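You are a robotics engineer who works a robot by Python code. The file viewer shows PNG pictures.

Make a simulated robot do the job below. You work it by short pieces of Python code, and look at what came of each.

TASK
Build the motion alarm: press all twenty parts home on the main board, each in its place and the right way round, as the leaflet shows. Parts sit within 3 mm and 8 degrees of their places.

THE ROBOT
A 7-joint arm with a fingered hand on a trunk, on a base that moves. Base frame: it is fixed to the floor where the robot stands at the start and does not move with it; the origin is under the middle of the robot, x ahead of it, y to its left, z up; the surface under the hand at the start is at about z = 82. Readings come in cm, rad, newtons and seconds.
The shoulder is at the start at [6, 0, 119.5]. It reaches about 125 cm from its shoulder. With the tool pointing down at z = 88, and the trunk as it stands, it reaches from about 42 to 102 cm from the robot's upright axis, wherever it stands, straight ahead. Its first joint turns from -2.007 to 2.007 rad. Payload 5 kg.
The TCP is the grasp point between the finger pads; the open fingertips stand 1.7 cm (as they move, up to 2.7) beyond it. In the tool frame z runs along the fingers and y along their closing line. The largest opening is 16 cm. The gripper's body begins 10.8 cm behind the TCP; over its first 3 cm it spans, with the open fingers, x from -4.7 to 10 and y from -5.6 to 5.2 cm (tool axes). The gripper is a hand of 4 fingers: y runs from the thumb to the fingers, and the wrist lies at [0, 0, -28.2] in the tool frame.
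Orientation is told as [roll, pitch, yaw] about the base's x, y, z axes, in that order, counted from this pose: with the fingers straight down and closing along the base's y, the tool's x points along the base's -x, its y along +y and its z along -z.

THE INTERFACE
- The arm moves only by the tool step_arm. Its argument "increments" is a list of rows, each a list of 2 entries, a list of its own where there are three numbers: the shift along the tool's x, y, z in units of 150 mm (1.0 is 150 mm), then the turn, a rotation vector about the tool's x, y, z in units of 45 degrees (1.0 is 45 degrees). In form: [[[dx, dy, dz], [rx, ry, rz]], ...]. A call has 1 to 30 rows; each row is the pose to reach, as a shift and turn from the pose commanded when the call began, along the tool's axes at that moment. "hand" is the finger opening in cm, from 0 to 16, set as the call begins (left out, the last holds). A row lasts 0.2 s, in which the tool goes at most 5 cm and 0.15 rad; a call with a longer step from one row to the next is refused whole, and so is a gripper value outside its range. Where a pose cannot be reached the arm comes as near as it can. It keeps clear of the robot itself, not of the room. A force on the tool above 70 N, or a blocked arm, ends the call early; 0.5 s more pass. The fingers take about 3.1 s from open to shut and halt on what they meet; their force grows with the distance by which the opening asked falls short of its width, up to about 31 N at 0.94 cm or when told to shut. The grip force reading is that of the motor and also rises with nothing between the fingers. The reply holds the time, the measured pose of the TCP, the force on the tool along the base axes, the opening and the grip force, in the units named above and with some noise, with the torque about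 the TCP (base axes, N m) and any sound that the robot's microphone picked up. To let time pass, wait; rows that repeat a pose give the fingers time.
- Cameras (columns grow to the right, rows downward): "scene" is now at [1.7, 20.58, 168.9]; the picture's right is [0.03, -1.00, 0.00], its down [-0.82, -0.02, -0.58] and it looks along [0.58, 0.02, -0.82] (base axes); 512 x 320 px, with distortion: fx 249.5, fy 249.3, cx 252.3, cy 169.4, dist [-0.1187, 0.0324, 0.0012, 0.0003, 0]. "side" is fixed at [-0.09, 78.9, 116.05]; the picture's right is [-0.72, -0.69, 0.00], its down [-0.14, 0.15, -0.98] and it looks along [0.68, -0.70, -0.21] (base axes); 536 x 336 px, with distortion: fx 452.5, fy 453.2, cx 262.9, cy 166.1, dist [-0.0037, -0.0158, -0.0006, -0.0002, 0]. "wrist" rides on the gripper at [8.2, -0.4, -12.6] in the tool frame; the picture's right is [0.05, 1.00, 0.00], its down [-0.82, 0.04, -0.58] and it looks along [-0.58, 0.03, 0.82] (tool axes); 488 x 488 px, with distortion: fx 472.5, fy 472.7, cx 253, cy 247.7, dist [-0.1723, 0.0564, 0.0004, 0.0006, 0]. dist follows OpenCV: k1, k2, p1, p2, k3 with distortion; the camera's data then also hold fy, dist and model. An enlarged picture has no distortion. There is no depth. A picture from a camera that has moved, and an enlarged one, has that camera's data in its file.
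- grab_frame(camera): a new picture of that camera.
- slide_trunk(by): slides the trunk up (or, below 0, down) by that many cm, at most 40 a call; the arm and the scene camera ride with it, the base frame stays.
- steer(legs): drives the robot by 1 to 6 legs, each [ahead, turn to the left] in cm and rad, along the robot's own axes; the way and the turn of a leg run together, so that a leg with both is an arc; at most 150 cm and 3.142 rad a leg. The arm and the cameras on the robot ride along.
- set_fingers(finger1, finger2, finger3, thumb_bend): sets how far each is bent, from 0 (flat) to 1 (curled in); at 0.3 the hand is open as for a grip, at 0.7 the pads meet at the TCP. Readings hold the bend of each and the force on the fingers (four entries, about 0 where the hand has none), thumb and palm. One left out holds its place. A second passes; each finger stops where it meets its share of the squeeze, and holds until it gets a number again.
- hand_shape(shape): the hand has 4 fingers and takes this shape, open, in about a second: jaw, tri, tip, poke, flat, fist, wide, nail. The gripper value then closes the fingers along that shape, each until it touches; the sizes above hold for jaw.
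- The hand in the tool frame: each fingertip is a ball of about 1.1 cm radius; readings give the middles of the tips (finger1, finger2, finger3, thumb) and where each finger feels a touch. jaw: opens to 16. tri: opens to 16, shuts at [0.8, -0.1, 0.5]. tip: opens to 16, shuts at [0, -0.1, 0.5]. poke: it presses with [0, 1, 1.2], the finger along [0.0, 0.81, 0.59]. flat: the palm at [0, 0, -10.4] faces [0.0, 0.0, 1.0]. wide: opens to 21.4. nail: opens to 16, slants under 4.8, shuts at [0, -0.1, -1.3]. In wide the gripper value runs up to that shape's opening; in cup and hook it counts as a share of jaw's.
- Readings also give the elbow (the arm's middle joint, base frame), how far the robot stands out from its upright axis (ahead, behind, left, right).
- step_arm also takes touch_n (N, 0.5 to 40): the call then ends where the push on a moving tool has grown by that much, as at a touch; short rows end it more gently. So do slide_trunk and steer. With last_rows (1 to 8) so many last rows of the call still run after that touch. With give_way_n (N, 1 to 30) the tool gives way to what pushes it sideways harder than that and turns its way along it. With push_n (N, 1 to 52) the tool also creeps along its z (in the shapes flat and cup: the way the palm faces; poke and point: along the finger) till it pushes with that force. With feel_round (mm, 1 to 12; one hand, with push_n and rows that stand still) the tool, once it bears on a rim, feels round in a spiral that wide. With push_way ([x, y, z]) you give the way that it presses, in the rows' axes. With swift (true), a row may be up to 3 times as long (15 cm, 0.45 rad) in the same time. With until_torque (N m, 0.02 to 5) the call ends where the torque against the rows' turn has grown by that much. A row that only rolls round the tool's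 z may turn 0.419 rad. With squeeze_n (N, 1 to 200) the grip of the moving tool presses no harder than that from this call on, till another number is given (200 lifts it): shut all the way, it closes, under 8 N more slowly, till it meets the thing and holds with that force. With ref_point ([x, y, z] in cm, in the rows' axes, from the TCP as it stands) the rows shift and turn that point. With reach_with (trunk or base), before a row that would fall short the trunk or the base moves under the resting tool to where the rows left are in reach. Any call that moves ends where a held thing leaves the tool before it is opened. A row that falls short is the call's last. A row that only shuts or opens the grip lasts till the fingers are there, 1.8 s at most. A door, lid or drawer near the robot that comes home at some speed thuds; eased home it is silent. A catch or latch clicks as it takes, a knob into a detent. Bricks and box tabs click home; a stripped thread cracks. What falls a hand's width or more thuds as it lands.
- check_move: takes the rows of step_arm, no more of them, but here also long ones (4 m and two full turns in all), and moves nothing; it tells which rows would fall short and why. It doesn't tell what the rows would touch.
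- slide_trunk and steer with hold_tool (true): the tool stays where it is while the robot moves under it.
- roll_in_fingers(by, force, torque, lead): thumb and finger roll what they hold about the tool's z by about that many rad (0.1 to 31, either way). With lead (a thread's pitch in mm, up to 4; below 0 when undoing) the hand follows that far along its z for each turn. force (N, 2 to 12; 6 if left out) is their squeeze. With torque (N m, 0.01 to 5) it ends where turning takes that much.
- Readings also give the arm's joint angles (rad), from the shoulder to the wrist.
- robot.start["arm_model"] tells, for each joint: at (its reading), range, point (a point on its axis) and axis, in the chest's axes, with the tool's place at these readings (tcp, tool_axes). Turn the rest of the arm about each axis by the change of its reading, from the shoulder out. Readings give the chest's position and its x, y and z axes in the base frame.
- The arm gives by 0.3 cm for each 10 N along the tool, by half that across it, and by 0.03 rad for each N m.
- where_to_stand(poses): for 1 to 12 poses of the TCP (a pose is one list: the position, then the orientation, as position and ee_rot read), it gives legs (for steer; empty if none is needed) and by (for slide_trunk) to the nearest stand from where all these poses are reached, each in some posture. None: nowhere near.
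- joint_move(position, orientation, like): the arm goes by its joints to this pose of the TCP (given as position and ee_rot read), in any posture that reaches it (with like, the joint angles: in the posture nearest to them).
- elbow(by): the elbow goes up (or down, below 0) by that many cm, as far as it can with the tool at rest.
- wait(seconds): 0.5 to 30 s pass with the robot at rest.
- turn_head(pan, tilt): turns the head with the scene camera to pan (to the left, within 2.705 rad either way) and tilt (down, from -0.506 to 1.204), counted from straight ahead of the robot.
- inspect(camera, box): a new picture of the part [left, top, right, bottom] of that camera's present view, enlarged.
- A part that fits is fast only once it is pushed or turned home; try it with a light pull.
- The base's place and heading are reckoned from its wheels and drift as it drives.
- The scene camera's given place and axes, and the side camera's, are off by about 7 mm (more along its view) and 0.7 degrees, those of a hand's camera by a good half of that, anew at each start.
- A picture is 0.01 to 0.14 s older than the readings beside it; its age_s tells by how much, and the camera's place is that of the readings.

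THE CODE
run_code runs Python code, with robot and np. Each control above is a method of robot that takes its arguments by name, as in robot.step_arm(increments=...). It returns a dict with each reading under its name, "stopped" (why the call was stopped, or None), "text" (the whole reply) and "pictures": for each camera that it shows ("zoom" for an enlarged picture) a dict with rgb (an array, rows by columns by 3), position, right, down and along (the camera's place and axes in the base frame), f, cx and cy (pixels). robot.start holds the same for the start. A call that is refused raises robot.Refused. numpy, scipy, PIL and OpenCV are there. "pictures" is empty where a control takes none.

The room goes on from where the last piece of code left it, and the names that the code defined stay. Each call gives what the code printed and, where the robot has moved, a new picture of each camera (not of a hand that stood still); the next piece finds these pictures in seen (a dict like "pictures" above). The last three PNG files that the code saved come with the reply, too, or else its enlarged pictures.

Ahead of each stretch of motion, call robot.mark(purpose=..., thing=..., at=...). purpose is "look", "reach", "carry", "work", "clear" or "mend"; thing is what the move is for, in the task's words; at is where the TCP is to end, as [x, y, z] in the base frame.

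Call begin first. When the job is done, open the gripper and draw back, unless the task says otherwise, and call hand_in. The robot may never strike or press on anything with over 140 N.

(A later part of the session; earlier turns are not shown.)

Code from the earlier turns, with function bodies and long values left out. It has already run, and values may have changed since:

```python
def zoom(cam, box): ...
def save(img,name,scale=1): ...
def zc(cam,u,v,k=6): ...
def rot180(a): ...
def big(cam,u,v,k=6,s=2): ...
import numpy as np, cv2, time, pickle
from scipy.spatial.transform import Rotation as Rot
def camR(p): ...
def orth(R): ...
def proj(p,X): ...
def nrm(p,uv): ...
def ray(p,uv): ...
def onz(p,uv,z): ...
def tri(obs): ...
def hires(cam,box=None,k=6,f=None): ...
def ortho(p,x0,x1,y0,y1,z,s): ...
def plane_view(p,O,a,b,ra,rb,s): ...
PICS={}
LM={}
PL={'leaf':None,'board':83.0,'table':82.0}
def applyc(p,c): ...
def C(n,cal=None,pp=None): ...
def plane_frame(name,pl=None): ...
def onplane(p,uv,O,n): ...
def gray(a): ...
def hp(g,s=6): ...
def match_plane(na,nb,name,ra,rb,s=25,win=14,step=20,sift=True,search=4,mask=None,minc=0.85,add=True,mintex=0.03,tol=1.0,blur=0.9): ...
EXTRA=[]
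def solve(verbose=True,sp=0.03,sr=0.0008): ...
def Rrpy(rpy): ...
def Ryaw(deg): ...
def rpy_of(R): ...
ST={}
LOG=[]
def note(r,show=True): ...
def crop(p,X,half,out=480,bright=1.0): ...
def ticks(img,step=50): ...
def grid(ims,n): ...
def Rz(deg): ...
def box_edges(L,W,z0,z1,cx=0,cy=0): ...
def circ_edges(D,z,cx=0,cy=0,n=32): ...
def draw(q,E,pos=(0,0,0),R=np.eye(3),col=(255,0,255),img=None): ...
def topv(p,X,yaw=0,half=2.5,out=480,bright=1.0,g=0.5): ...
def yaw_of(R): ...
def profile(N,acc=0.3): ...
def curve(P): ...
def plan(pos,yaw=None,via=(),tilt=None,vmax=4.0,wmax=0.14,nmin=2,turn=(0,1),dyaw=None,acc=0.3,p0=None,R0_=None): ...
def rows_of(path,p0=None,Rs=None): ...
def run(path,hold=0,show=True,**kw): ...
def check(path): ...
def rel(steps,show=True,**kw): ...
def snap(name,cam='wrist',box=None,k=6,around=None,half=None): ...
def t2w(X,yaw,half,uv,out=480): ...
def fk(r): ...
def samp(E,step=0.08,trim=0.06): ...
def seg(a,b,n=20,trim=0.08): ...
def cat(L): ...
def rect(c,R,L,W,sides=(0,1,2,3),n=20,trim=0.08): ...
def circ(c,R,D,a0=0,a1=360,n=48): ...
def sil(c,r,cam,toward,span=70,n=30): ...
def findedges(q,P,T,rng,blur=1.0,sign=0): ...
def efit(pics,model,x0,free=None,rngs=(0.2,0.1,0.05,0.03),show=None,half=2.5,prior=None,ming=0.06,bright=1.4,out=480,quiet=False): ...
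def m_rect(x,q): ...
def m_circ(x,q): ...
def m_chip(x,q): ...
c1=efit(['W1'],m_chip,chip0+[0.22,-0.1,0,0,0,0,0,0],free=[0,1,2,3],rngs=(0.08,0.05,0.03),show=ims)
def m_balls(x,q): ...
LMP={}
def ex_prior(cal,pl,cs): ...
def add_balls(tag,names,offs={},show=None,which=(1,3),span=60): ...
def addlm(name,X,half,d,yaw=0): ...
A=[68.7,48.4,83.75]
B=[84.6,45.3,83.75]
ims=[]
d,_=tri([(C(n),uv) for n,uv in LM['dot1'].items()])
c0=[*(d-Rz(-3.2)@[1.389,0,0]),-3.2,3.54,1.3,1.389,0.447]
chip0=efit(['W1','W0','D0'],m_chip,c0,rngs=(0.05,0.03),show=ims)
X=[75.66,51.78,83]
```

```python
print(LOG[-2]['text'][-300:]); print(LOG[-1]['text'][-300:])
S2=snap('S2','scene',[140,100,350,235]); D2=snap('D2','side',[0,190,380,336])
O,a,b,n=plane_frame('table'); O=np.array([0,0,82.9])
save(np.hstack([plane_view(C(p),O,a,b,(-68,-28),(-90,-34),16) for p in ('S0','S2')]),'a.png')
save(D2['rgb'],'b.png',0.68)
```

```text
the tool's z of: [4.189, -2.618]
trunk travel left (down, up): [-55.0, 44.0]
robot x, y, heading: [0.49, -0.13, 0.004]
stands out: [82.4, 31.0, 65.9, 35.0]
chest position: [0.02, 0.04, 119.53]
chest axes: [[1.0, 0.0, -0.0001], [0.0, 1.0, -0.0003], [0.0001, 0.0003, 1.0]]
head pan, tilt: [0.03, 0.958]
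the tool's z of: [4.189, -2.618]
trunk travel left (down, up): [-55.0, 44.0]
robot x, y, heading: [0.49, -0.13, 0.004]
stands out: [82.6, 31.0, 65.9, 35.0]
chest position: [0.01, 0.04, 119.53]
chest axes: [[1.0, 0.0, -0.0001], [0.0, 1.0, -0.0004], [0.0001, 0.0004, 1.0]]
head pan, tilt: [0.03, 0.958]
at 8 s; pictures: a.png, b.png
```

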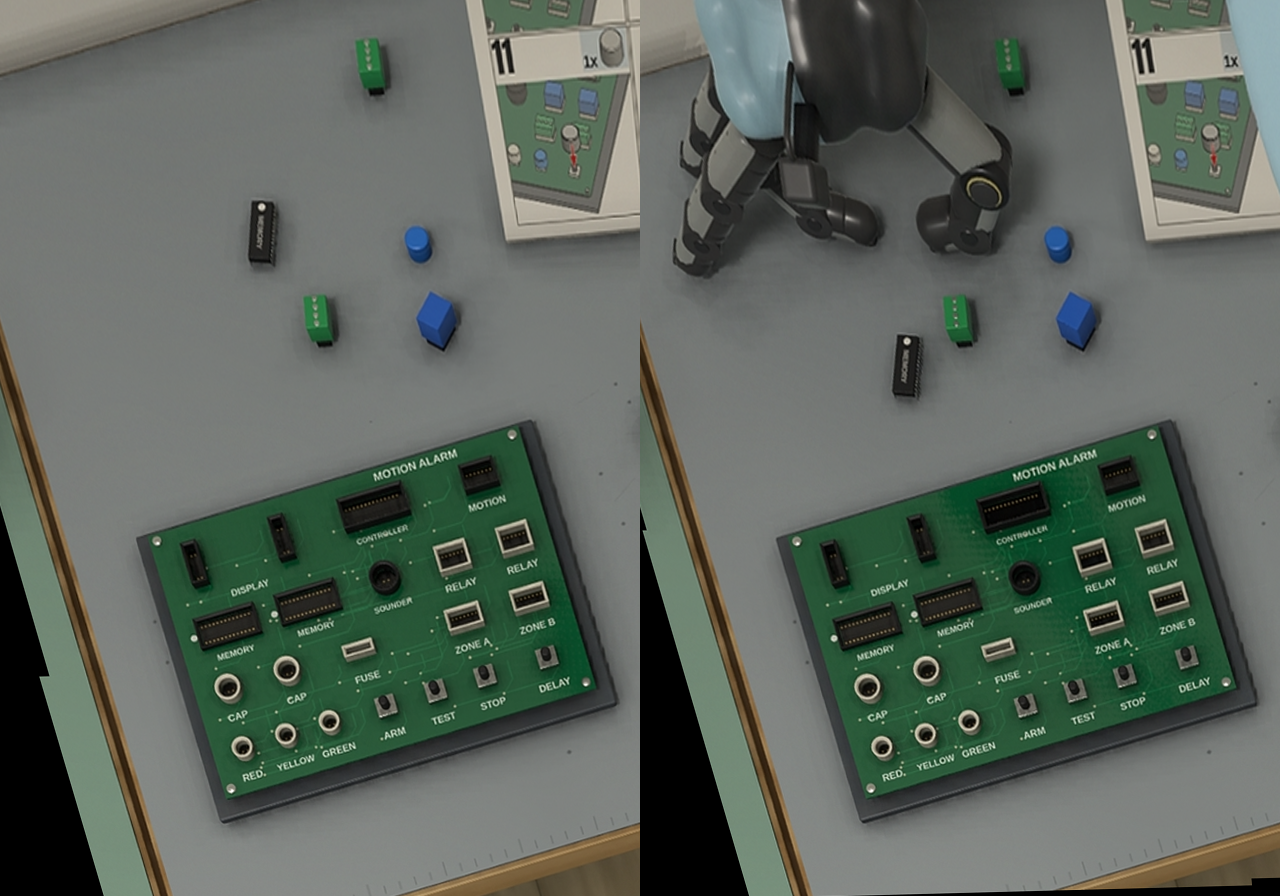

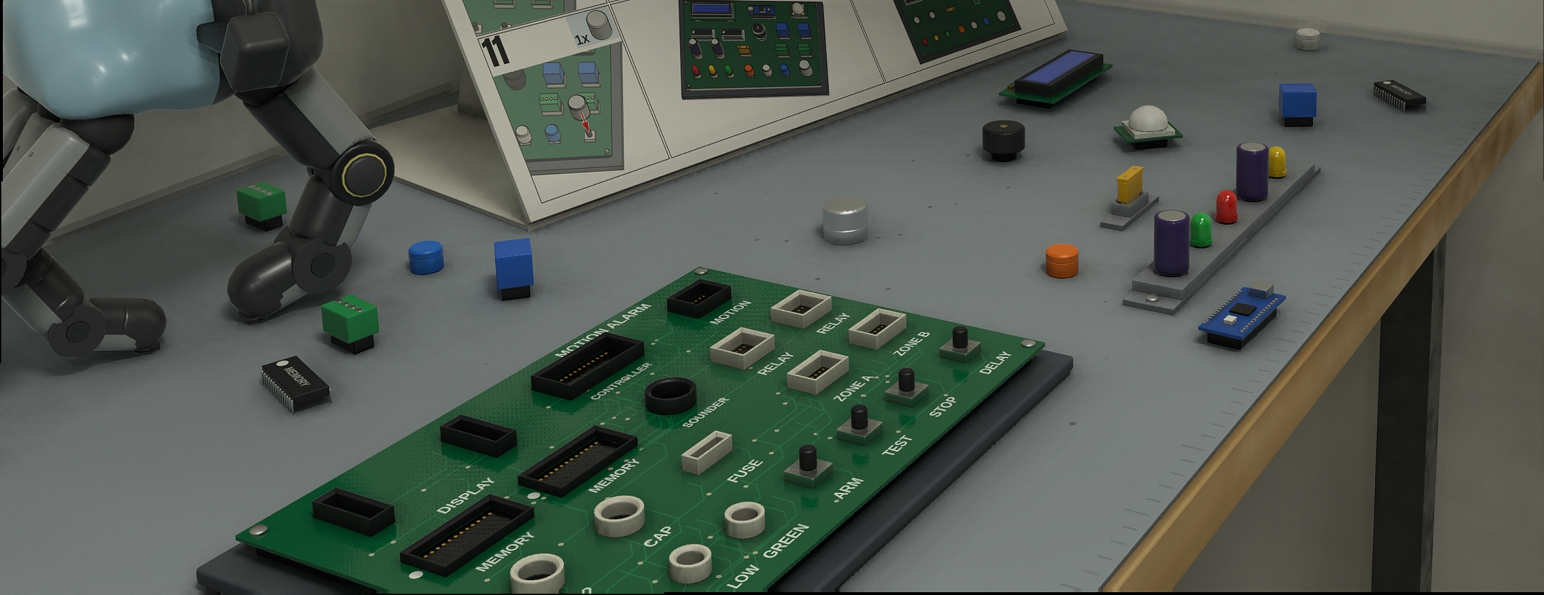

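```python
W2=snap('W2')
ims=[]
add_balls('ball2_',['W2','D2','S2'],{},ims)
match_plane('S2','D0','board',(-65,-27),(-65,-33),s=22,win=8,step=9,minc=0.8)
def rectlm(name,pics,x0,show=None,ref=None):
    """fit a rectangle in each picture on its own; corners become landmarks"""
    for n in pics:
        x=efit([n],m_rect,x0,free=[0,1,2,3],prior={2:0.01},rngs=(0.15,0.08,0.04,0.03),show=show,half=1.6,out=240)
        for i,(sx,sy) in enumerate([(1,1),(-1,-1)]):
            LM.setdefault(f'{name}{i}',{})[n]=proj(C(n),x[:3]+Rz(x[3])@[sx*x[4]/2,sy*x[5]/2,0])
for k in ['tA1','tA2','tA3','tB1','tB3']: LM.pop(k)
tA=efit(['W0','W1','D0'],m_rect,[69.78,48.0,83.875,5.3,1.95,1.36],rngs=(0.05,0.03))
tB=efit(['W0','W1','D0'],m_rect,[85.61,44.78,83.885,6,1.95,1.36],rngs=(0.05,0.03))
rectlm('tA',['W0','W1','D0','W2'],tA,ims); rectlm('tB',['W0','W1','D0','W2'],tB,ims)
solve(sp=0.08,sr=0.002)
save(grid(ims,7),'a.png',0.9)
save(grid([topv(n,[61.5,26,82.15],0,5,bright=1.0,g=1) for n in ('S0','D0')]+[topv('S2',[67.3,51.4,82.9],0,3,bright=1.3)],3),'b.png')
```

```text
fit [-0.269  0.03   1.07 ] inliers [0.97]
fit [-0.056  0.053  1.033] inliers [1.0]
fit [-0.221  0.24   1.078] inliers [0.73]
fit [-0.106  0.084  1.268] inliers [0.73]
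fit [ 0.083 -0.004  1.269] inliers [0.93]
fit [0.01  0.072 1.27 ] inliers [0.97]
match S2 D0 board 525 of 585 mean shift cm [ 0.014 -0.006]
fit [69.773 48.006 83.87   4.936  1.992  1.384] inliers [0.88, 0.96, 0.91]
fit [85.594 44.783 83.892  6.467  1.977  1.374] inliers [0.64, 0.99, 0.94]
fit [69.898 48.251 83.335  4.818  1.992  1.384] inliers [0.97]
fit [69.77  48.009 83.885  4.958  1.992  1.384] inliers [0.96]
fit [69.768 48.005 83.87   5.05   1.992  1.384] inliers [0.91]
fit [69.83  48.1   83.863  6.275  1.992  1.384] inliers [0.76]
fit [85.6   44.759 83.891  6.174  1.977  1.374] inliers [0.79]
fit [85.585 44.786 83.898  6.421  1.977  1.374] inliers [0.97]
fit [85.595 44.776 83.891  6.513  1.977  1.374] inliers [0.95]
fit [85.535 44.928 83.931  7.617  1.977  1.374] inliers [0.78]
('S0', 'D0', 'leaf', 695, np.float64(0.0088))
('W0', 'D0', 'leaf', 514, np.float64(0.0049))
('W0', 'S0', 'leaf', 394, np.float64(0.0076))
('S0', 'D0', 'board', 883, np.float64(0.0102))
('S2', 'D0', 'board', 525, np.float64(0.0108))
('dot1', array([77.15, 51.67, 82.9 ]), array([0.009, 0.012, 0.005, 0.029, 0.016]))
('ball1_1', array([75.09, 54.3 , 89.67]), array([0.05 , 0.007, 0.05 ]))
('ball1_3', array([74.86, 49.41, 89.84]), array([0.032, 0.017, 0.02 ]))
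('end1', array([74.27, 51.84, 82.91]), array([0.004, 0.019, 0.001, 0.034, 0.036]))
('ball2_1', array([75.81, 54.11, 83.25]), array([0.053, 0.046, 0.096]))
('ball2_3', array([75.62, 49.2 , 83.42]), array([0.056, 0.023, 0.037]))
('tA0', array([70.79, 48.76, 83.85]), array([0.008, 0.004, 0.009, 0.011]))
('tA1', array([68.93, 47.21, 83.87]), array([0.011, 0.013, 0.012, 0.023]))
('tB0', array([86.61, 45.53, 83.86]), array([0.004, 0.004, 0.008, 0.007]))
('tB1', array([84.78, 43.94, 83.88]), array([0.001, 0.008, 0.016, 0.024]))
scene [-0.1972 -1.0246  0.8203  0.0076  0.0171  0.0002] sd [0.2481 0.1997 0.2793 0.0017 0.0019 0.0026]
side [-0.2184  0.3482  0.3185 -0.0017  0.0139  0.0062] sd [0.2557 0.0596 0.2186 0.0004 0.0032 0.0008]
wrist [-0.0723  0.2359 -0.0543 -0.0097 -0.0086 -0.0023] sd [0.0743 0.0657 0.0874 0.0019 0.0026 0.0029]
{'leaf': array([-0.09238233,  0.57887322, 84.12890077]), 'board': np.float64(83.68990242920324), 'table': np.float64(82.0)} cost 65.44825622210118
S1 [-0.0142 -0.0053  0.0046  0.     -0.0001  0.0006]
S2 [ 0.0387  0.047  -0.0387  0.0005 -0.0001  0.0003]
W0 [ 0.0516  0.0579 -0.0203  0.001  -0.0014  0.0006]
W1 [ 0.0135 -0.0209  0.0273 -0.0007  0.0018 -0.0007]
W2 [-0.0717 -0.025  -0.0077 -0.0009 -0.001  -0.0001]
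at 8 s; pictures: a.png, b.png
```

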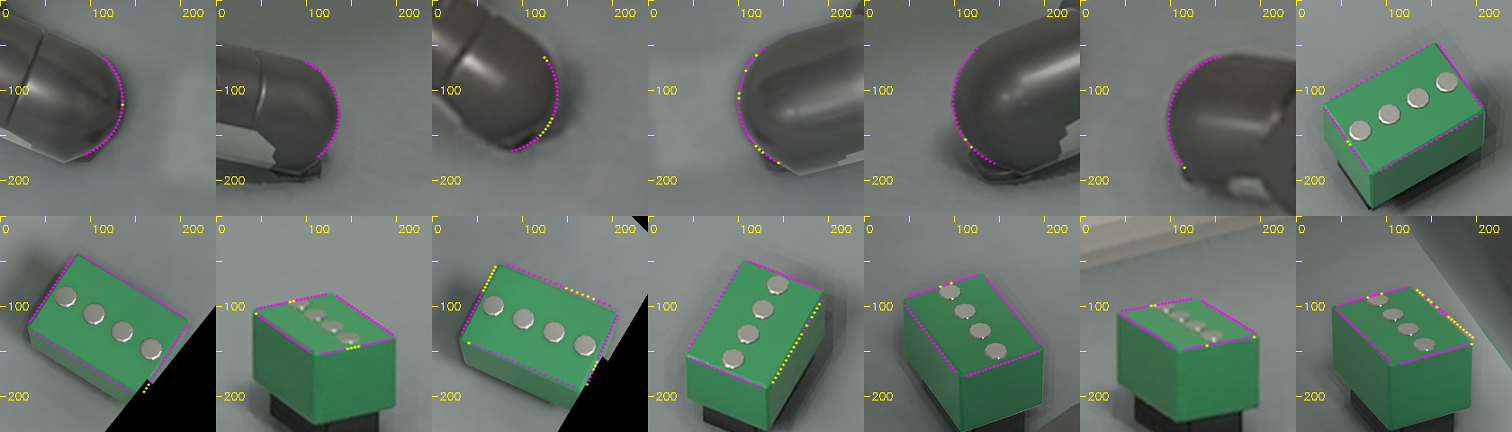

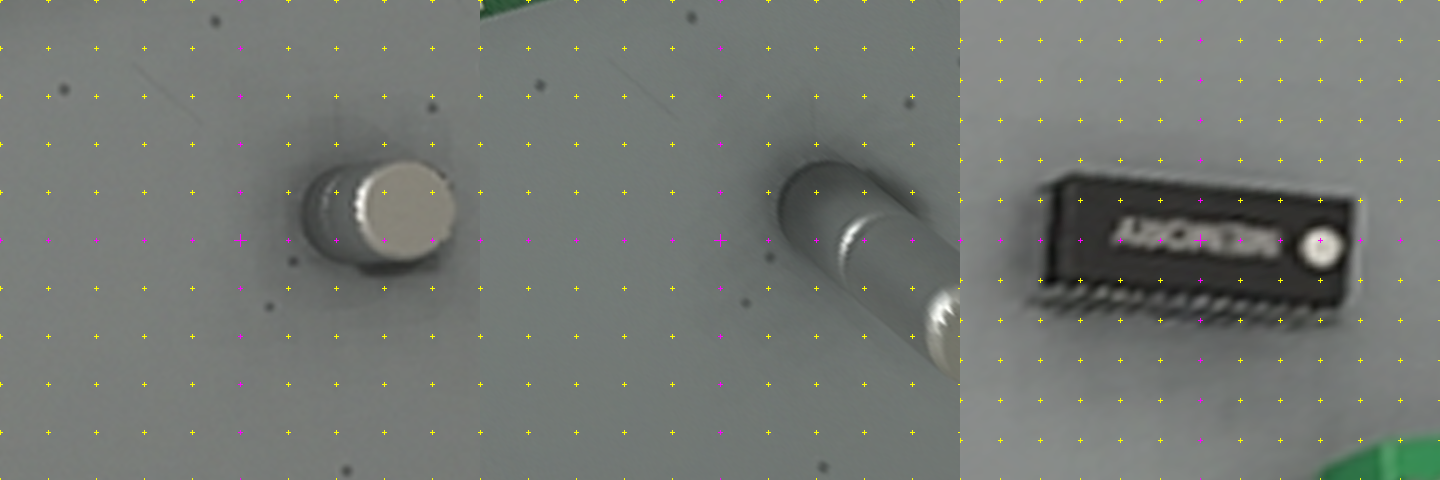

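```python
for i,(u1,u2) in enumerate([((215,21),(212,18)),((64,90),(60,86)),((433,108),(429,104)),((293,262),(290,258)),((269,307),(266,303))]):
    addlm(f't_s{i}',[61.5,26,82.15],5,dict(S0=u1,D0=u2))
solve(False,sp=0.08,sr=0.002)
ims=[]
c=efit(['S2','D2'],m_chip,[67.4,51.42,82.9,-4.8,3.53,1.33,1.395,0.445],free=[0,1,2,3],rngs=(0.1,0.05,0.03),show=ims)
tgt=c[:3]+Rz(c[3])@[-0.15,0,0]; tgt[2]=82.5
robot.mark(purpose='mend',thing='memory chip',at=tgt.tolist())
p0=ST['p']
r=run(plan([tgt[0],tgt[1],82.9],c[3],via=[[p0[0],p0[1],85.3],[tgt[0],tgt[1],85.6]],vmax=2.2),hold=1)
W3=snap('W3',around=c[:3],half=3.5); D3=snap('D3','side',around=c[:3],half=5)
save(np.hstack([crop('W3',c[:3],2.6,640,1.5)['rgb'],crop('D3',c[:3],3.2,640,1.5)['rgb']]),'a.png')
```

```text
scene [-0.198  -1.0293  0.8186  0.0075  0.0171  0.0002] sd [0.2481 0.1992 0.2793 0.0017 0.0019 0.0026]
side [-0.2192  0.349   0.3187 -0.0017  0.0139  0.0062] sd [0.2557 0.0595 0.2186 0.0004 0.0032 0.0008]
wrist [-0.0722  0.2361 -0.0543 -0.0097 -0.0086 -0.0023] sd [0.0743 0.0657 0.0874 0.0019 0.0026 0.0029]
{'leaf': array([-0.09237841,  0.57887925, 84.12912202]), 'board': np.float64(83.6899109542083), 'table': np.float64(82.09982566240677)} cost 65.57541331775693
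fit [67.459 51.442 82.836 -5.273  3.53   1.33   1.395  0.445] inliers [0.94, 0.74]
t 9.7 p [67.28, 51.34, 82.96] rpy [ 0.23 -0.11 -5.1 ] F [0.2, 0.1, 0.5] T [0.0, -0.01, 0.01] w 2.52 g 0.0 ff [0.0, 0.0, 0.1, 0.1, 0.1, 0.1] tips [-0.01, 2.31, -1.22] [0.02, -2.47, -1.37] stop None {"joints allow a turn about the tool's z of": [4.363, -2.793]}
at 10 s; pictures: scene, wrist, side, a.png
```

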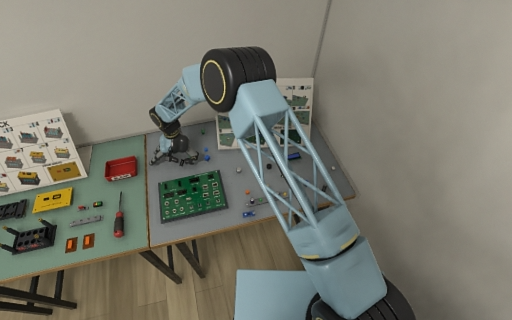

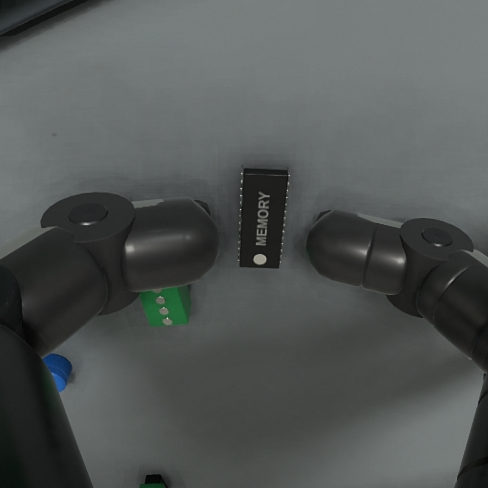

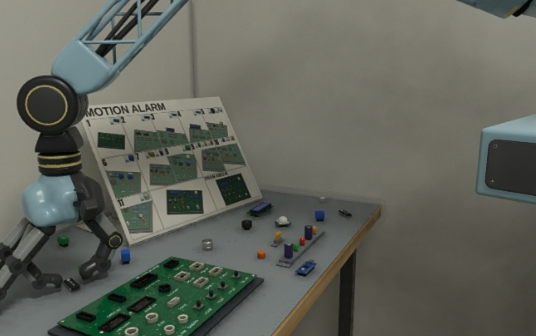

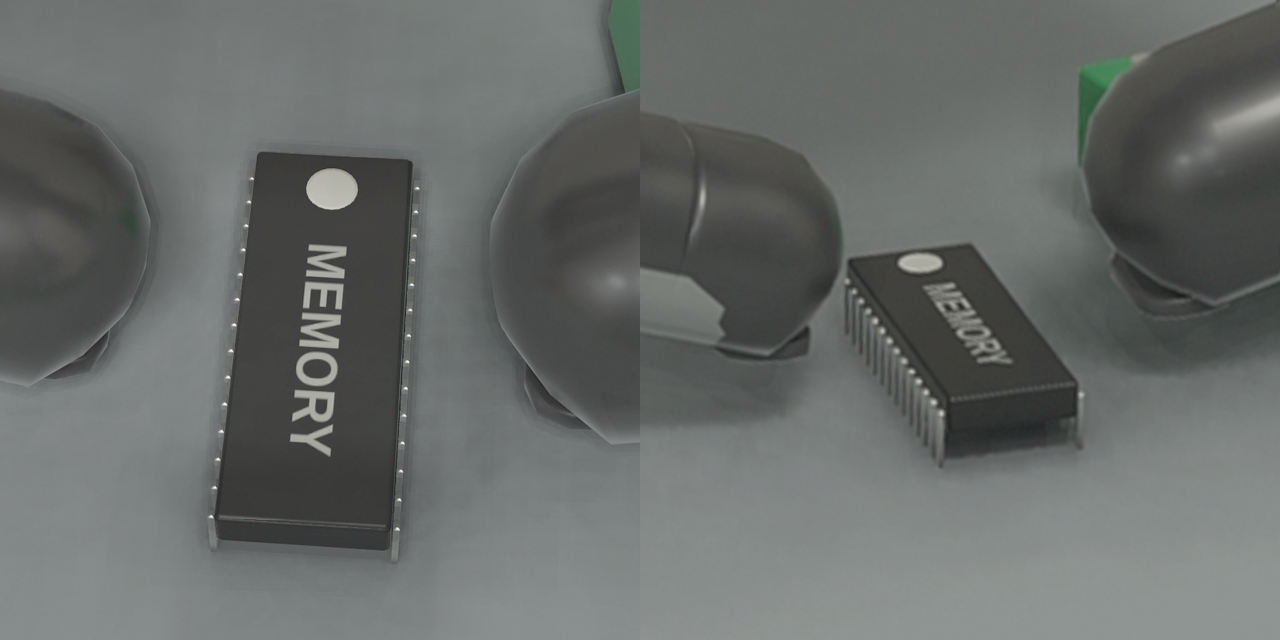

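```python
robot.mark(purpose='reach',thing='memory chip',at=[67.3,51.42,82.46])
r=rel([[0.02,0.04,-0.25],[0.03,0.06,-0.48]])
r=rel([[0,0,0]],hand=0,squeeze_n=10)
W4=snap('W4',around=c[:3],half=3.5); D4=snap('D4','side',around=c[:3],half=5)
save(np.hstack([crop('W4',c[:3],2.6,640,1.5)['rgb'],crop('D4',c[:3],3.2,640,1.5)['rgb']]),'a.png')
```

```text
t 10.6 p [67.25, 51.46, 82.44] rpy [ 0.23  0.   -5.1 ] F [-0.4, -0.7, -0.5] T [-0.02, 0.0, -0.03] w 2.52 g 0.1 ff [0.1, 0.0, 0.0, 0.1, 0.0, 0.0] tips [-0.01, 2.31, -1.22] [0.02, -2.47, -1.37] stop None {"joints allow a turn about the tool's z of": [4.363, -2.793]}
t 12.3 p [67.25, 51.47, 82.44] rpy [ 0.23 -0.11 -5.1 ] F [-0.9, -0.7, 1.6] T [0.01, 0.01, 0.03] w 0.36 g 8.3 ff [0.0, 6.7, 0.1, 0.0, 6.9, 0.0] tips [0.0, 1.19, -1.08] [0.02, -1.74, -1.29] stop None {'mean force': [-0.04, -0.01, 0.19], 'touch': [None, [0.0, 0.44, -0.25], None, [-0.02, -0.84, -0.28]], "joints allow a turn about the tool's z of": [4.363, -2.793]}
at 12 s; pictures: scene, wrist, side, a.png
```

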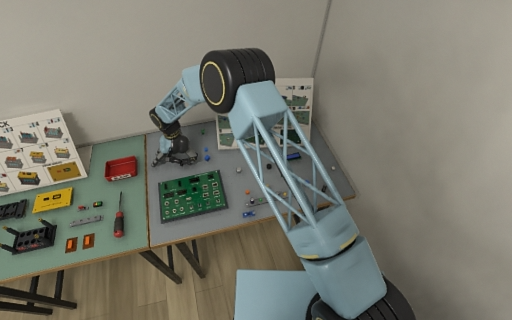

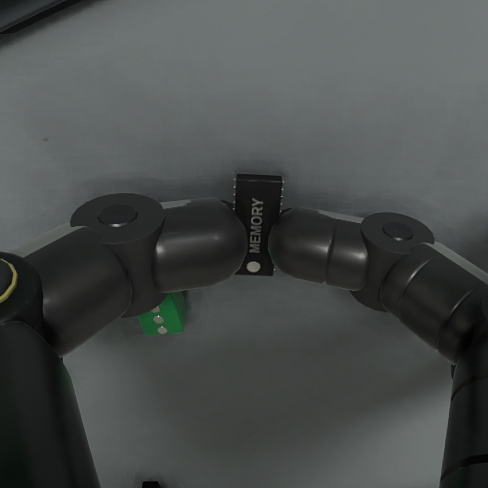

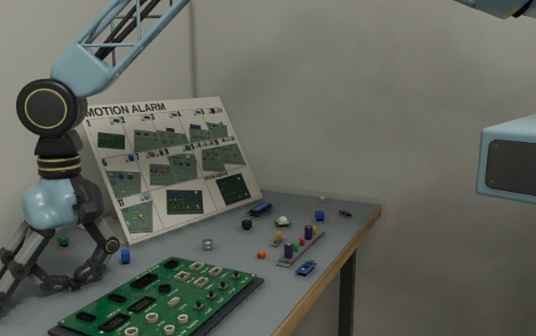

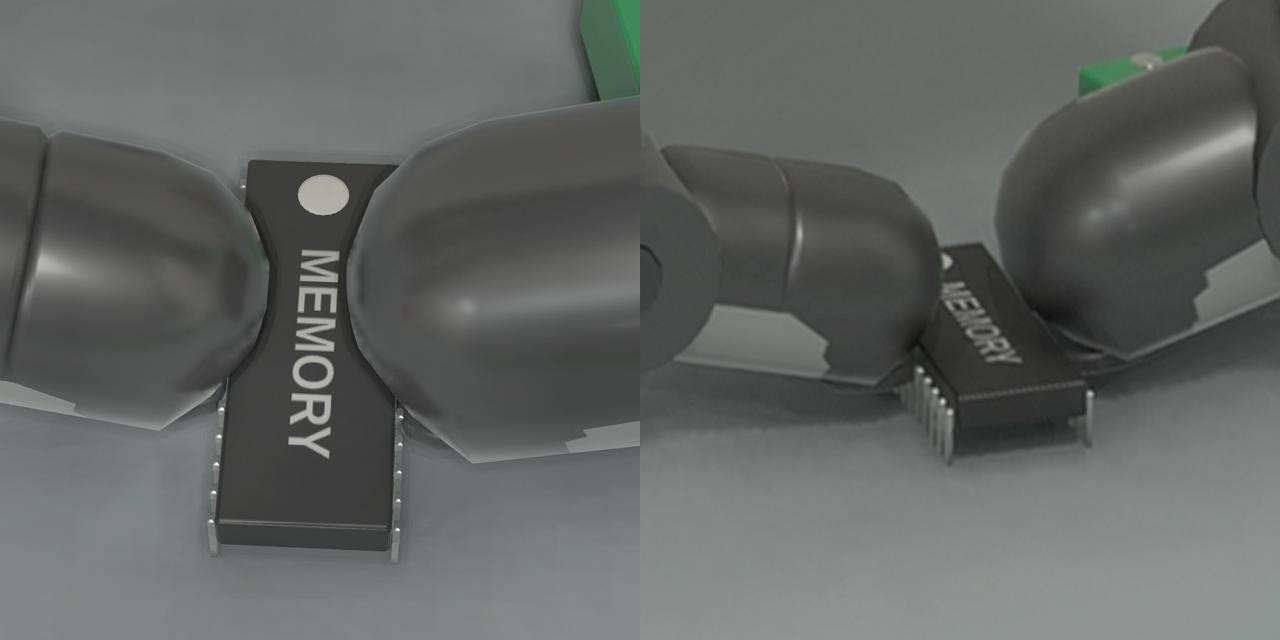

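```python
ims=[]
cg=efit(['W4'],m_chip,[*c[:2],82.84,*c[3:]],free=[0,1,2,3],prior={2:0.01},rngs=(0.15,0.08,0.04,0.03))
print('chip in tool',(cg[:3]-ST['p'])@ST['R'])
zb=PL['board']
pc=efit(['S0'],m_rect,[50.6,44.6,zb,-73.6,24,16.6],free=[0,1,3,4,5],rngs=(0.5,0.3,0.15,0.08),show=ims,half=15,out=700)
BO=np.array([pc[0],pc[1],zb]); BY=pc[3]
def B(u,v,h=0): return BO+Rz(BY)@np.array([u,v,h],float)
def toB(X): return (np.asarray(X)-BO)@Rz(BY)
def boardview(p,h=0,s=58,ur=(-13,13),vr=(-9,9),g=True,bright=1.3):
    im=plane_view(C(p) if isinstance(p,str) else p,B(0,0,h),Rz(BY)[:,0],-Rz(BY)[:,1],ur,(-vr[1],-vr[0]),s)
    im=np.ascontiguousarray((255*(im/255.)**(1/bright)).astype(np.uint8))
    if g:
        for u in range(int(np.ceil(ur[0])),int(ur[1])+1):
            cv2.putText(im,str(u),(int((u-ur[0])*s)-6,14),0,0.45,(255,255,0),1)
            for v in range(int(np.ceil(vr[0])),int(vr[1])+1):
                cv2.drawMarker(im,(int(round((u-ur[0])*s)),int(round((vr[1]-v)*s))),(255,255,0),cv2.MARKER_CROSS,5,1)
        for v in range(int(np.ceil(vr[0])),int(vr[1])+1): cv2.putText(im,str(v),(2,int((vr[1]-v)*s)+4),0,0.45,(255,255,0),1)
    return im
save(boardview('S0',0.6),'a.png')
save(crop('D0',B(-5,0,0.3),7,1300,1.5)['rgb'][350:1150],'b.png')
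```

```text
fit [67.404 51.48  82.777 -5.083  3.53   1.33   1.395  0.445] inliers [0.81]
chip in tool [-0.15367863  0.02455931 -0.33688035]
fit [ 50.727  44.746  83.69  -73.393  24.67   16.609] inliers [0.84]
at 12 s; pictures: a.png, b.png
```

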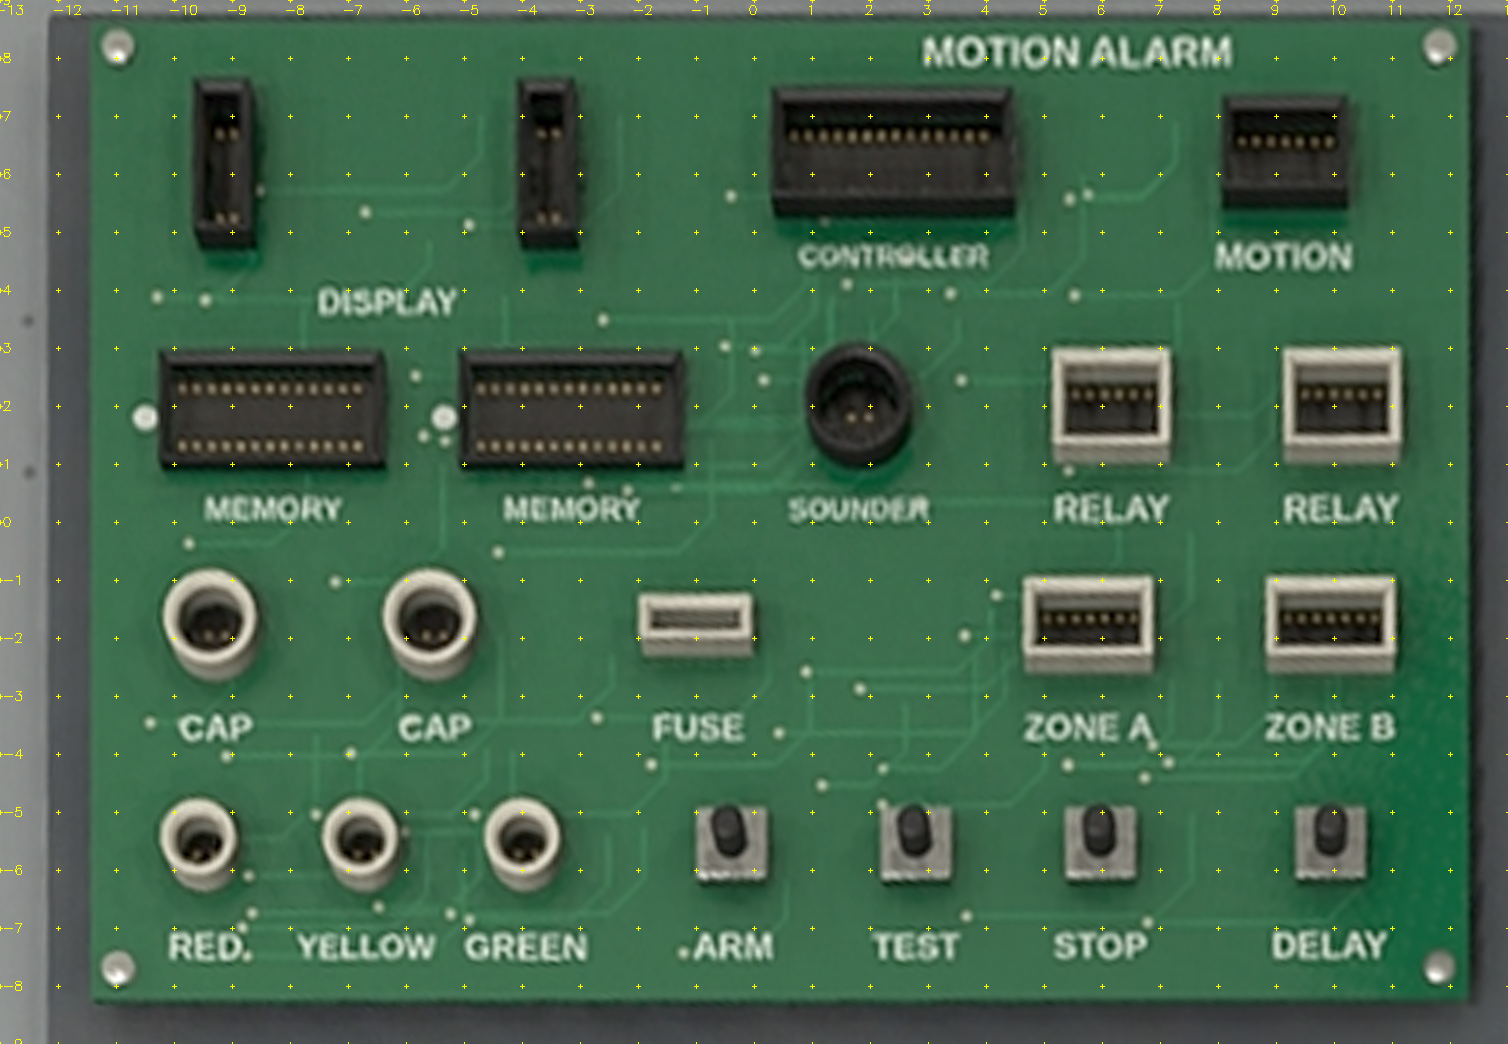

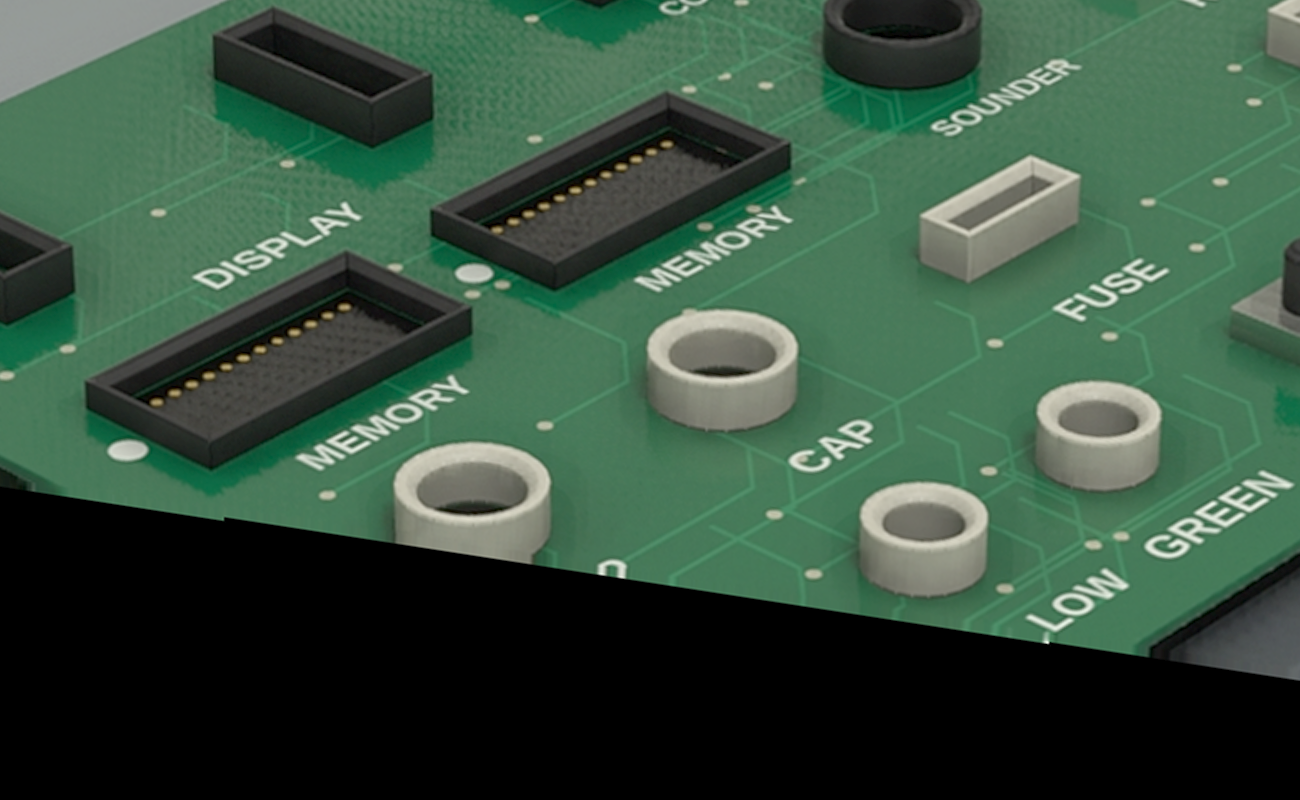

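```python
SOCK={}
def fit_sock_rect(name,u,v,L,W,h,pics=('S0','D0'),show=None,rngs=(0.08,0.05,0.03)):
    def m(x,q):
        c=B(x[0],x[1],x[2]); R=Rz(BY); d=(q['position']-c)@R
        su=1 if d[0]>0 else -1; sv=1 if d[1]>0 else -1
        near=[0 if sv>0 else 2, 3 if su>0 else 1]
        return cat([rect(c,R,x[3],x[4]),rect(B(x[0],x[1],0),R,x[3],x[4],near)])
    x=efit(list(pics),m,[u,v,h,L,W],rngs=rngs,show=show,half=max(L,W)*0.65,out=300,quiet=True); SOCK[name]=x; print(name,x.round(3)); return x
def fit_sock_circ(name,u,v,D,h,pics=('S0','D0'),show=None,rngs=(0.08,0.05,0.03)):
    def m(x,q):
        c=B(x[0],x[1],x[2]); d=q['position']-c; a=np.degrees(np.arctan2(d[1],d[0]))
        return cat([circ(c,np.eye(3),x[3],a+90,a+270),circ(B(x[0],x[1],0),np.eye(3),x[3],a-90,a+90)])
    x=efit(list(pics),m,[u,v,h,D],rngs=rngs,show=show,half=D*0.8,out=300,quiet=True); SOCK[name]=x; print(name,x.round(3)); return x
for a in [('memL',-8.3,2.05,3.85,1.85,0.35),('memR',-3.14,2.05,3.85,1.85,0.35),('dispL',-9.17,6.33,1.0,2.65,0.55),('dispR',-3.57,6.33,1.0,2.65,0.55),('ctrl',2.4,6.52,4.2,1.95,0.55),('pir',9.15,6.52,2.15,1.65,0.55),
          ('relL',6.17,2.15,2.03,1.7,0.55),('relR',10.14,2.15,2.03,1.7,0.55),('zA',5.76,-1.62,2.22,1.35,0.55),('zB',9.95,-1.62,2.22,1.35,0.55),('fuse',-1.0,-1.62,1.95,0.8,0.55)]: fit_sock_rect(*a)
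for a in [('snd',1.8,2.17,1.8,0.55),('capL',-9.38,-1.62,1.6,0.6),('capR',-5.6,-1.62,1.6,0.6),('ledR',-9.58,-5.42,1.32,0.6),('ledY',-6.79,-5.42,1.32,0.6),('ledG',-4.0,-5.42,1.32,0.6)]:
    fit_sock_circ(*a,pics=('S0',) if a[0] in('ledR',) else ('S0','D0'))
yaw=BY+180; off=np.array([-0.15,-0.15,0])
tgt=B(*SOCK['memR'][:2])-Ryaw(yaw)@off; tgt[2]=85.5
p0=ST['p']
path=plan(tgt,yaw,via=[[p0[0],p0[1],88.5],[tgt[0],tgt[1],89.5]],turn=(0.12,0.92),vmax=3); print(len(path),tgt); check(path)
robot.mark(purpose='carry',thing='memory chip',at=tgt.tolist())
r=run(path,hold=1)
```

```text
memL [-8.362  2.086  0.412  3.96   1.684]
memR [-3.208  2.061  0.331  3.884  1.939]
dispL [-9.208  6.39   0.569  0.981  2.588]
dispR [-3.612  6.396  0.569  0.98   2.582]
ctrl [2.362 6.595 0.572 4.16  1.892]
pir [9.145 6.591 0.569 2.177 1.591]
relL [6.165 2.217 0.568 2.044 1.645]
relR [10.146  2.218  0.568  2.048  1.652]
zA [ 5.768 -1.582  0.568  2.237  1.344]
zB [ 9.95  -1.583  0.571  2.259  1.348]
fuse [-1.009 -1.58   0.574  1.933  0.741]
snd [1.776 2.207 0.556 1.841]
capL [-9.4   -1.586  0.593  1.561]
capR [-5.592 -1.576  0.59   1.548]
ledR [-9.601 -5.393  0.588  1.273]
ledY [-6.791 -5.372  0.588  1.253]
ledG [-3.992 -5.372  0.589  1.25 ]
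25 [51.68424385 48.22245102 85.5       ]
every row is in reach
fingertips at the last pose, as now bent (base frame): [[41.3, 41.9, 86.2], [50.5, 47.8, 86.5], [39.6, 47.7, 86.2], [53.3, 48.7, 86.7]]
t 17.6 p [51.71, 48.18, 85.45] rpy [  0.11   0.06 106.51] F [0.1, -0.7, -0.5] T [0.0, 0.01, 0.01] w 0.33 g 9.8 ff [0.1, 9.2, 0.0, 0.0, 9.1, 0.0] tips [0.0, 1.19, -1.08] [0.02, -1.74, -1.29] stop None {'touch': [None, [0.01, 0.47, -0.14], None, [0.01, -0.92, 0.04]], "joints allow a turn about the tool's z of": [6.283, -1.222]}
at 18 s; pictures: scene, wrist, side
```

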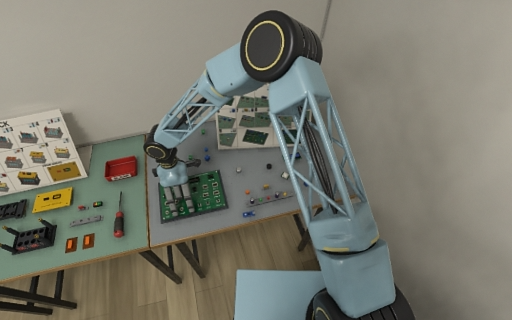

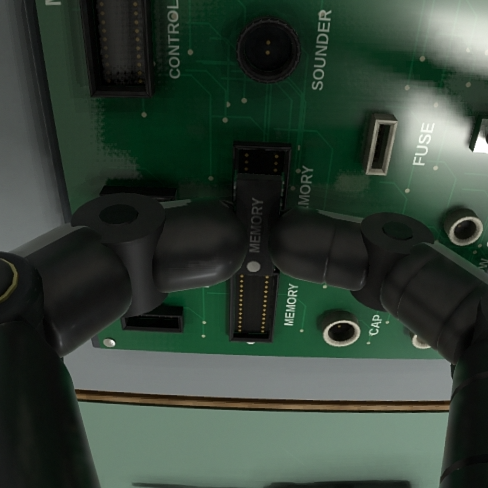

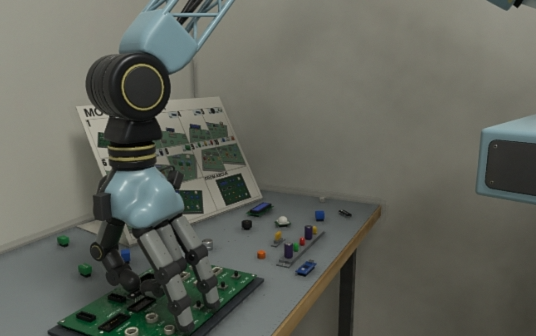

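```python
W5=snap('W5',box=[0,0,488,400]); D5=snap('D5','side',around=B(-3.2,2,1),half=6)
def boardmask(X):
    b=toB(X); 
    if abs(b[0]-0.45)>11.5 or abs(b[1]-0.3)>8.0: return False
    return True
match_plane('W5','S0','board',(-62,-30),(-62,-38),s=25,win=10,step=8,minc=0.8,sift=False,search=10,mask=boardmask,blur=1.3)
match_plane('W5','D0','board',(-62,-30),(-62,-38),s=25,win=10,step=8,minc=0.8,sift=False,search=10,mask=boardmask,blur=1.1)
solve(sp=0.08,sr=0.002)
X=B(-3.2,2,1)
save(np.hstack([crop('W5',X,3.2,720,1.8)['rgb'],crop('D5',X,3.5,720,1.6)['rgb']]),'a.png')
```

```text
match W5 S0 board 224 of 263 mean shift cm [-0.317 -0.213]
match W5 D0 board 172 of 216 mean shift cm [-0.316 -0.218]
('S0', 'D0', 'leaf', 695, np.float64(0.0088))
('W0', 'D0', 'leaf', 514, np.float64(0.0049))
('W0', 'S0', 'leaf', 394, np.float64(0.0076))
('S0', 'D0', 'board', 883, np.float64(0.0102))
('S2', 'D0', 'board', 525, np.float64(0.0107))
('W5', 'S0', 'board', 224, np.float64(0.0091))
('W5', 'D0', 'board', 172, np.float64(0.0063))
('dot1', array([77.15, 51.65, 82.89]), array([0.009, 0.012, 0.004, 0.03 , 0.016]))
('ball1_1', array([75.08, 54.27, 89.67]), array([0.052, 0.011, 0.051]))
('ball1_3', array([74.87, 49.37, 89.84]), array([0.03 , 0.016, 0.018]))
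('end1', array([74.26, 51.81, 82.9 ]), array([0.004, 0.019, 0.005, 0.034, 0.035]))
('ball2_1', array([75.8 , 54.09, 83.25]), array([0.061, 0.043, 0.101]))
('ball2_3', array([75.62, 49.17, 83.42]), array([0.052, 0.023, 0.033]))
('tA0', array([70.78, 48.71, 83.85]), array([0.006, 0.005, 0.008, 0.01 ]))
('tA1', array([68.93, 47.14, 83.86]), array([0.013, 0.013, 0.014, 0.024]))
('tB0', array([86.65, 45.52, 83.85]), array([0.003, 0.003, 0.01 , 0.008]))
('tB1', array([84.82, 43.92, 83.87]), array([0.003, 0.007, 0.016, 0.024]))
('t_s0', array([61.03, 30.43, 82.1 ]), array([0.006, 0.006]))
('t_s1', array([57.89, 28.97, 82.09]), array([0.009, 0.009]))
('t_s2', array([65.6 , 28.63, 82.09]), array([0.006, 0.006]))
('t_s3', array([62.69, 25.4 , 82.09]), array([0.001, 0.001]))
('t_s4', array([62.19, 24.46, 82.09]), array([0.001, 0.001]))
scene [ 0.1991 -1.1601  0.5755  0.0068  0.0147 -0.0027] sd [0.1926 0.1386 0.2251 0.0012 0.0015 0.0021]
side [ 0.1351  0.2779  0.2614 -0.0018  0.0106  0.0052] sd [0.2017 0.0484 0.1711 0.0003 0.0025 0.0006]
wrist [-0.1927  0.3062 -0.1053 -0.0087 -0.0069 -0.0047] sd [0.0556 0.0553 0.0637 0.0013 0.0021 0.0023]
{'leaf': array([-0.09564198,  0.57944953, 84.24066413]), 'board': np.float64(83.68656442448396), 'table': np.float64(82.09217578639108)} cost 90.15673000557393
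S1 [-0.0134 -0.0059  0.0044  0.0001 -0.0001  0.0006]
S2 [ 0.0365  0.0534 -0.0273  0.0006 -0.0001  0.0002]
W0 [ 0.0305  0.0885 -0.0363  0.0003 -0.0012  0.0002]
W1 [ 0.0671 -0.064   0.0262 -0.0005  0.0025 -0.0007]
W2 [-0.0081 -0.0817  0.0002 -0.0007 -0.0005 -0.    ]
W5 [-0.1111  0.0726  0.0075  0.0002 -0.001   0.0001]
at 18 s; pictures: a.png
```

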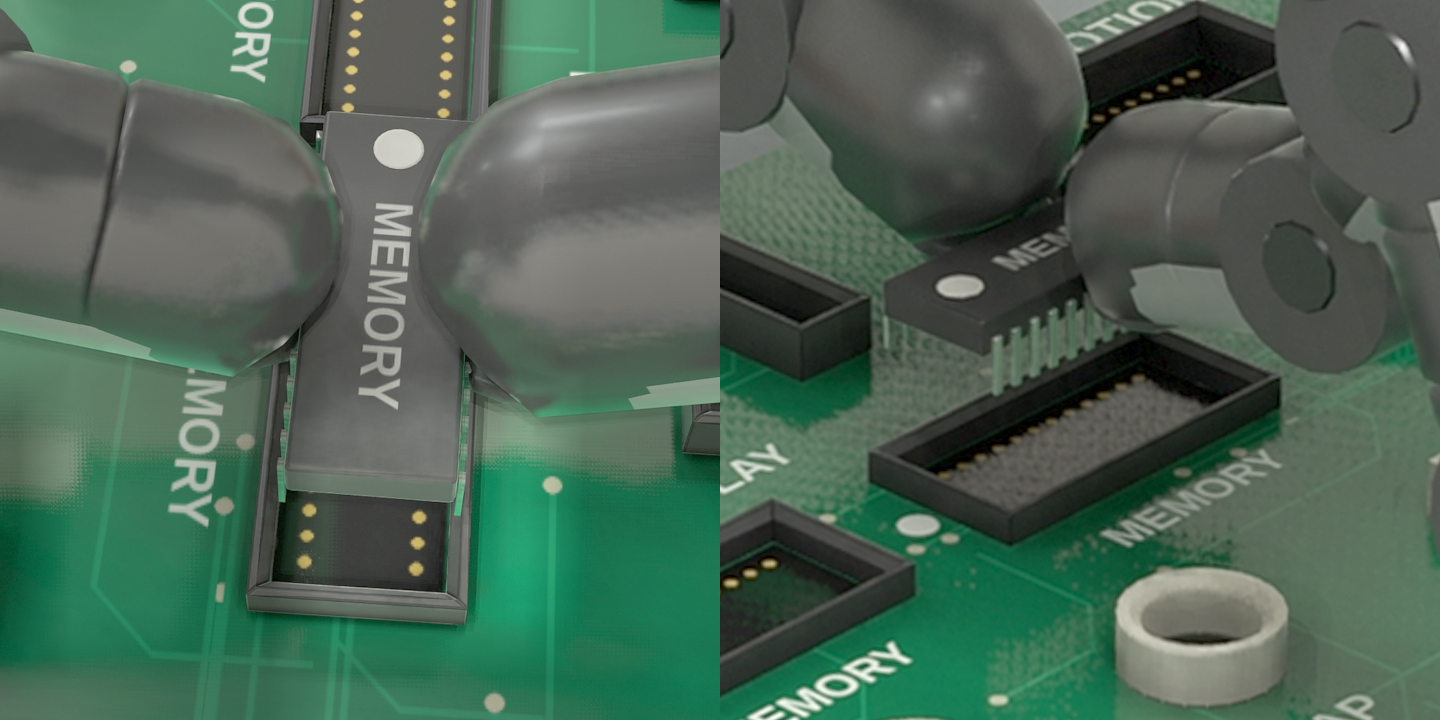

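```python
zb=PL['board']; ZT=PL['table']
pc=efit(['S0'],m_rect,[BO[0],BO[1],zb,BY,24.67,16.61],free=[0,1,3],rngs=(0.2,0.1,0.05))
BO=np.array([pc[0],pc[1],zb]); BY=pc[3]
old=dict(SOCK)
for k,x in old.items():
    if len(x)==5:
        if k.startswith('mem'): x=[x[0],2.2,0.37,3.87,1.7]
        fit_sock_rect(k,x[0],x[1],x[3],x[4],x[2],pics=('S0','D0') if not k.startswith('mem') else ('S0','D0','D5') if k=='memR' else ('S0','D0'))
    else: fit_sock_circ(k,x[0],x[1],x[3],x[2],pics=('S0',) if k in('ledR',) else ('S0','D0'))
ims=[]
fit_sock_rect('memR',-3.2,2.2,3.87,1.7,0.37,pics=('W5','D5','D0'),show=ims)
def pose6(x): return np.array(x[:3]),Rz(x[3])@Rot.from_euler('xy',x[4:6],degrees=True).as_matrix()
def m_chip6(x,q):
    c,R=pose6(x); return cat([rect(c,R,3.53,1.33),circ(c+R@[1.395,0,0.0],R,0.445,n=40)])
d,e=tri([(C('W5'),proj(C('W5'),onz(crop('W5',X,3.2,720),[399,149],85.8))),(C('D5'),proj(C('D5'),onz(crop('D5',X,3.5,720),[960-720,287],85.8)))]); print(d,e)
ch=efit(['W5','D5'],m_chip6,[*(d-Rz(106.5)@[1.395,0,0]),106.5,0,0],rngs=(0.06,0.04,0.03),show=ims,out=300)
print('chip in board',toB(ch[:3]),ch[3]-BY-180,'in tool',(ch[:3]-ST['p'])@ST['R'])
save(grid(ims,5),'a.png')
```

```text
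fit [ 50.669  44.615  83.687 -73.148  24.67   16.61 ] inliers [0.82]
memL [-8.415  2.225  0.333  3.9    1.891]
memR [-3.222  2.214  0.342  3.878  1.876]
dispL [-9.223  6.423  0.571  0.983  2.594]
dispR [-3.613  6.424  0.57   0.981  2.588]
ctrl [2.379 6.621 0.573 4.171 1.897]
pir [9.179 6.611 0.57  2.183 1.595]
relL [6.19  2.23  0.569 2.05  1.649]
relR [10.182  2.228  0.568  2.054  1.657]
zA [ 5.79  -1.578  0.57   2.243  1.348]
zB [ 9.983 -1.581  0.572  2.265  1.351]
fuse [-1.006 -1.57   0.575  1.938  0.743]
snd [1.789 2.223 0.557 1.846]
capL [-9.421 -1.572  0.596  1.565]
capR [-5.6   -1.563  0.591  1.553]
ledR [-9.628 -5.385  0.589  1.277]
ledY [-6.806 -5.368  0.59   1.256]
ledG [-4.    -5.37   0.591  1.254]
memR [-3.204  2.16   0.334  3.891  1.764]
[51.5502481  49.80932693 85.92056127] [0.0019299319323981515, 0.0019299319323962166]
fit [ 51.936  48.469  85.921 106.212   0.417  -0.215] inliers [0.8, 0.53]
chip in board [-3.32125008  2.32934965  2.23401882] -0.6393047220267363 in tool [-0.21264118 -0.29795342 -0.47139298]
at 18 s; pictures: a.png
```

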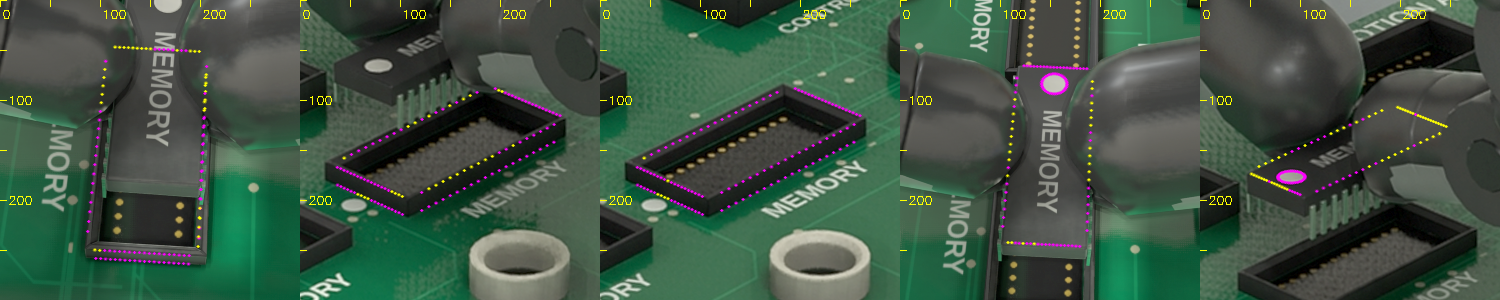

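```python
ims=[]
for h,n,u in [(0.34,'W5',-3.22),(0.34,'W5',-8.41),(0.34,'D0',-3.22)]:
    X=B(u,2.22,h); im=topv(n,X,BY,2.4,500,1.9,g=0); s=500/4.8
    cv2.rectangle(im,(int(round(250-1.94*s)),int(round(250-0.94*s))),(int(round(250+1.94*s)),int(round(250+0.94*s))),(255,0,255),1); ims.append(ticks(im))
save(grid(ims,3),'a.png')
```

```text
at 18 s; pictures: a.png
```

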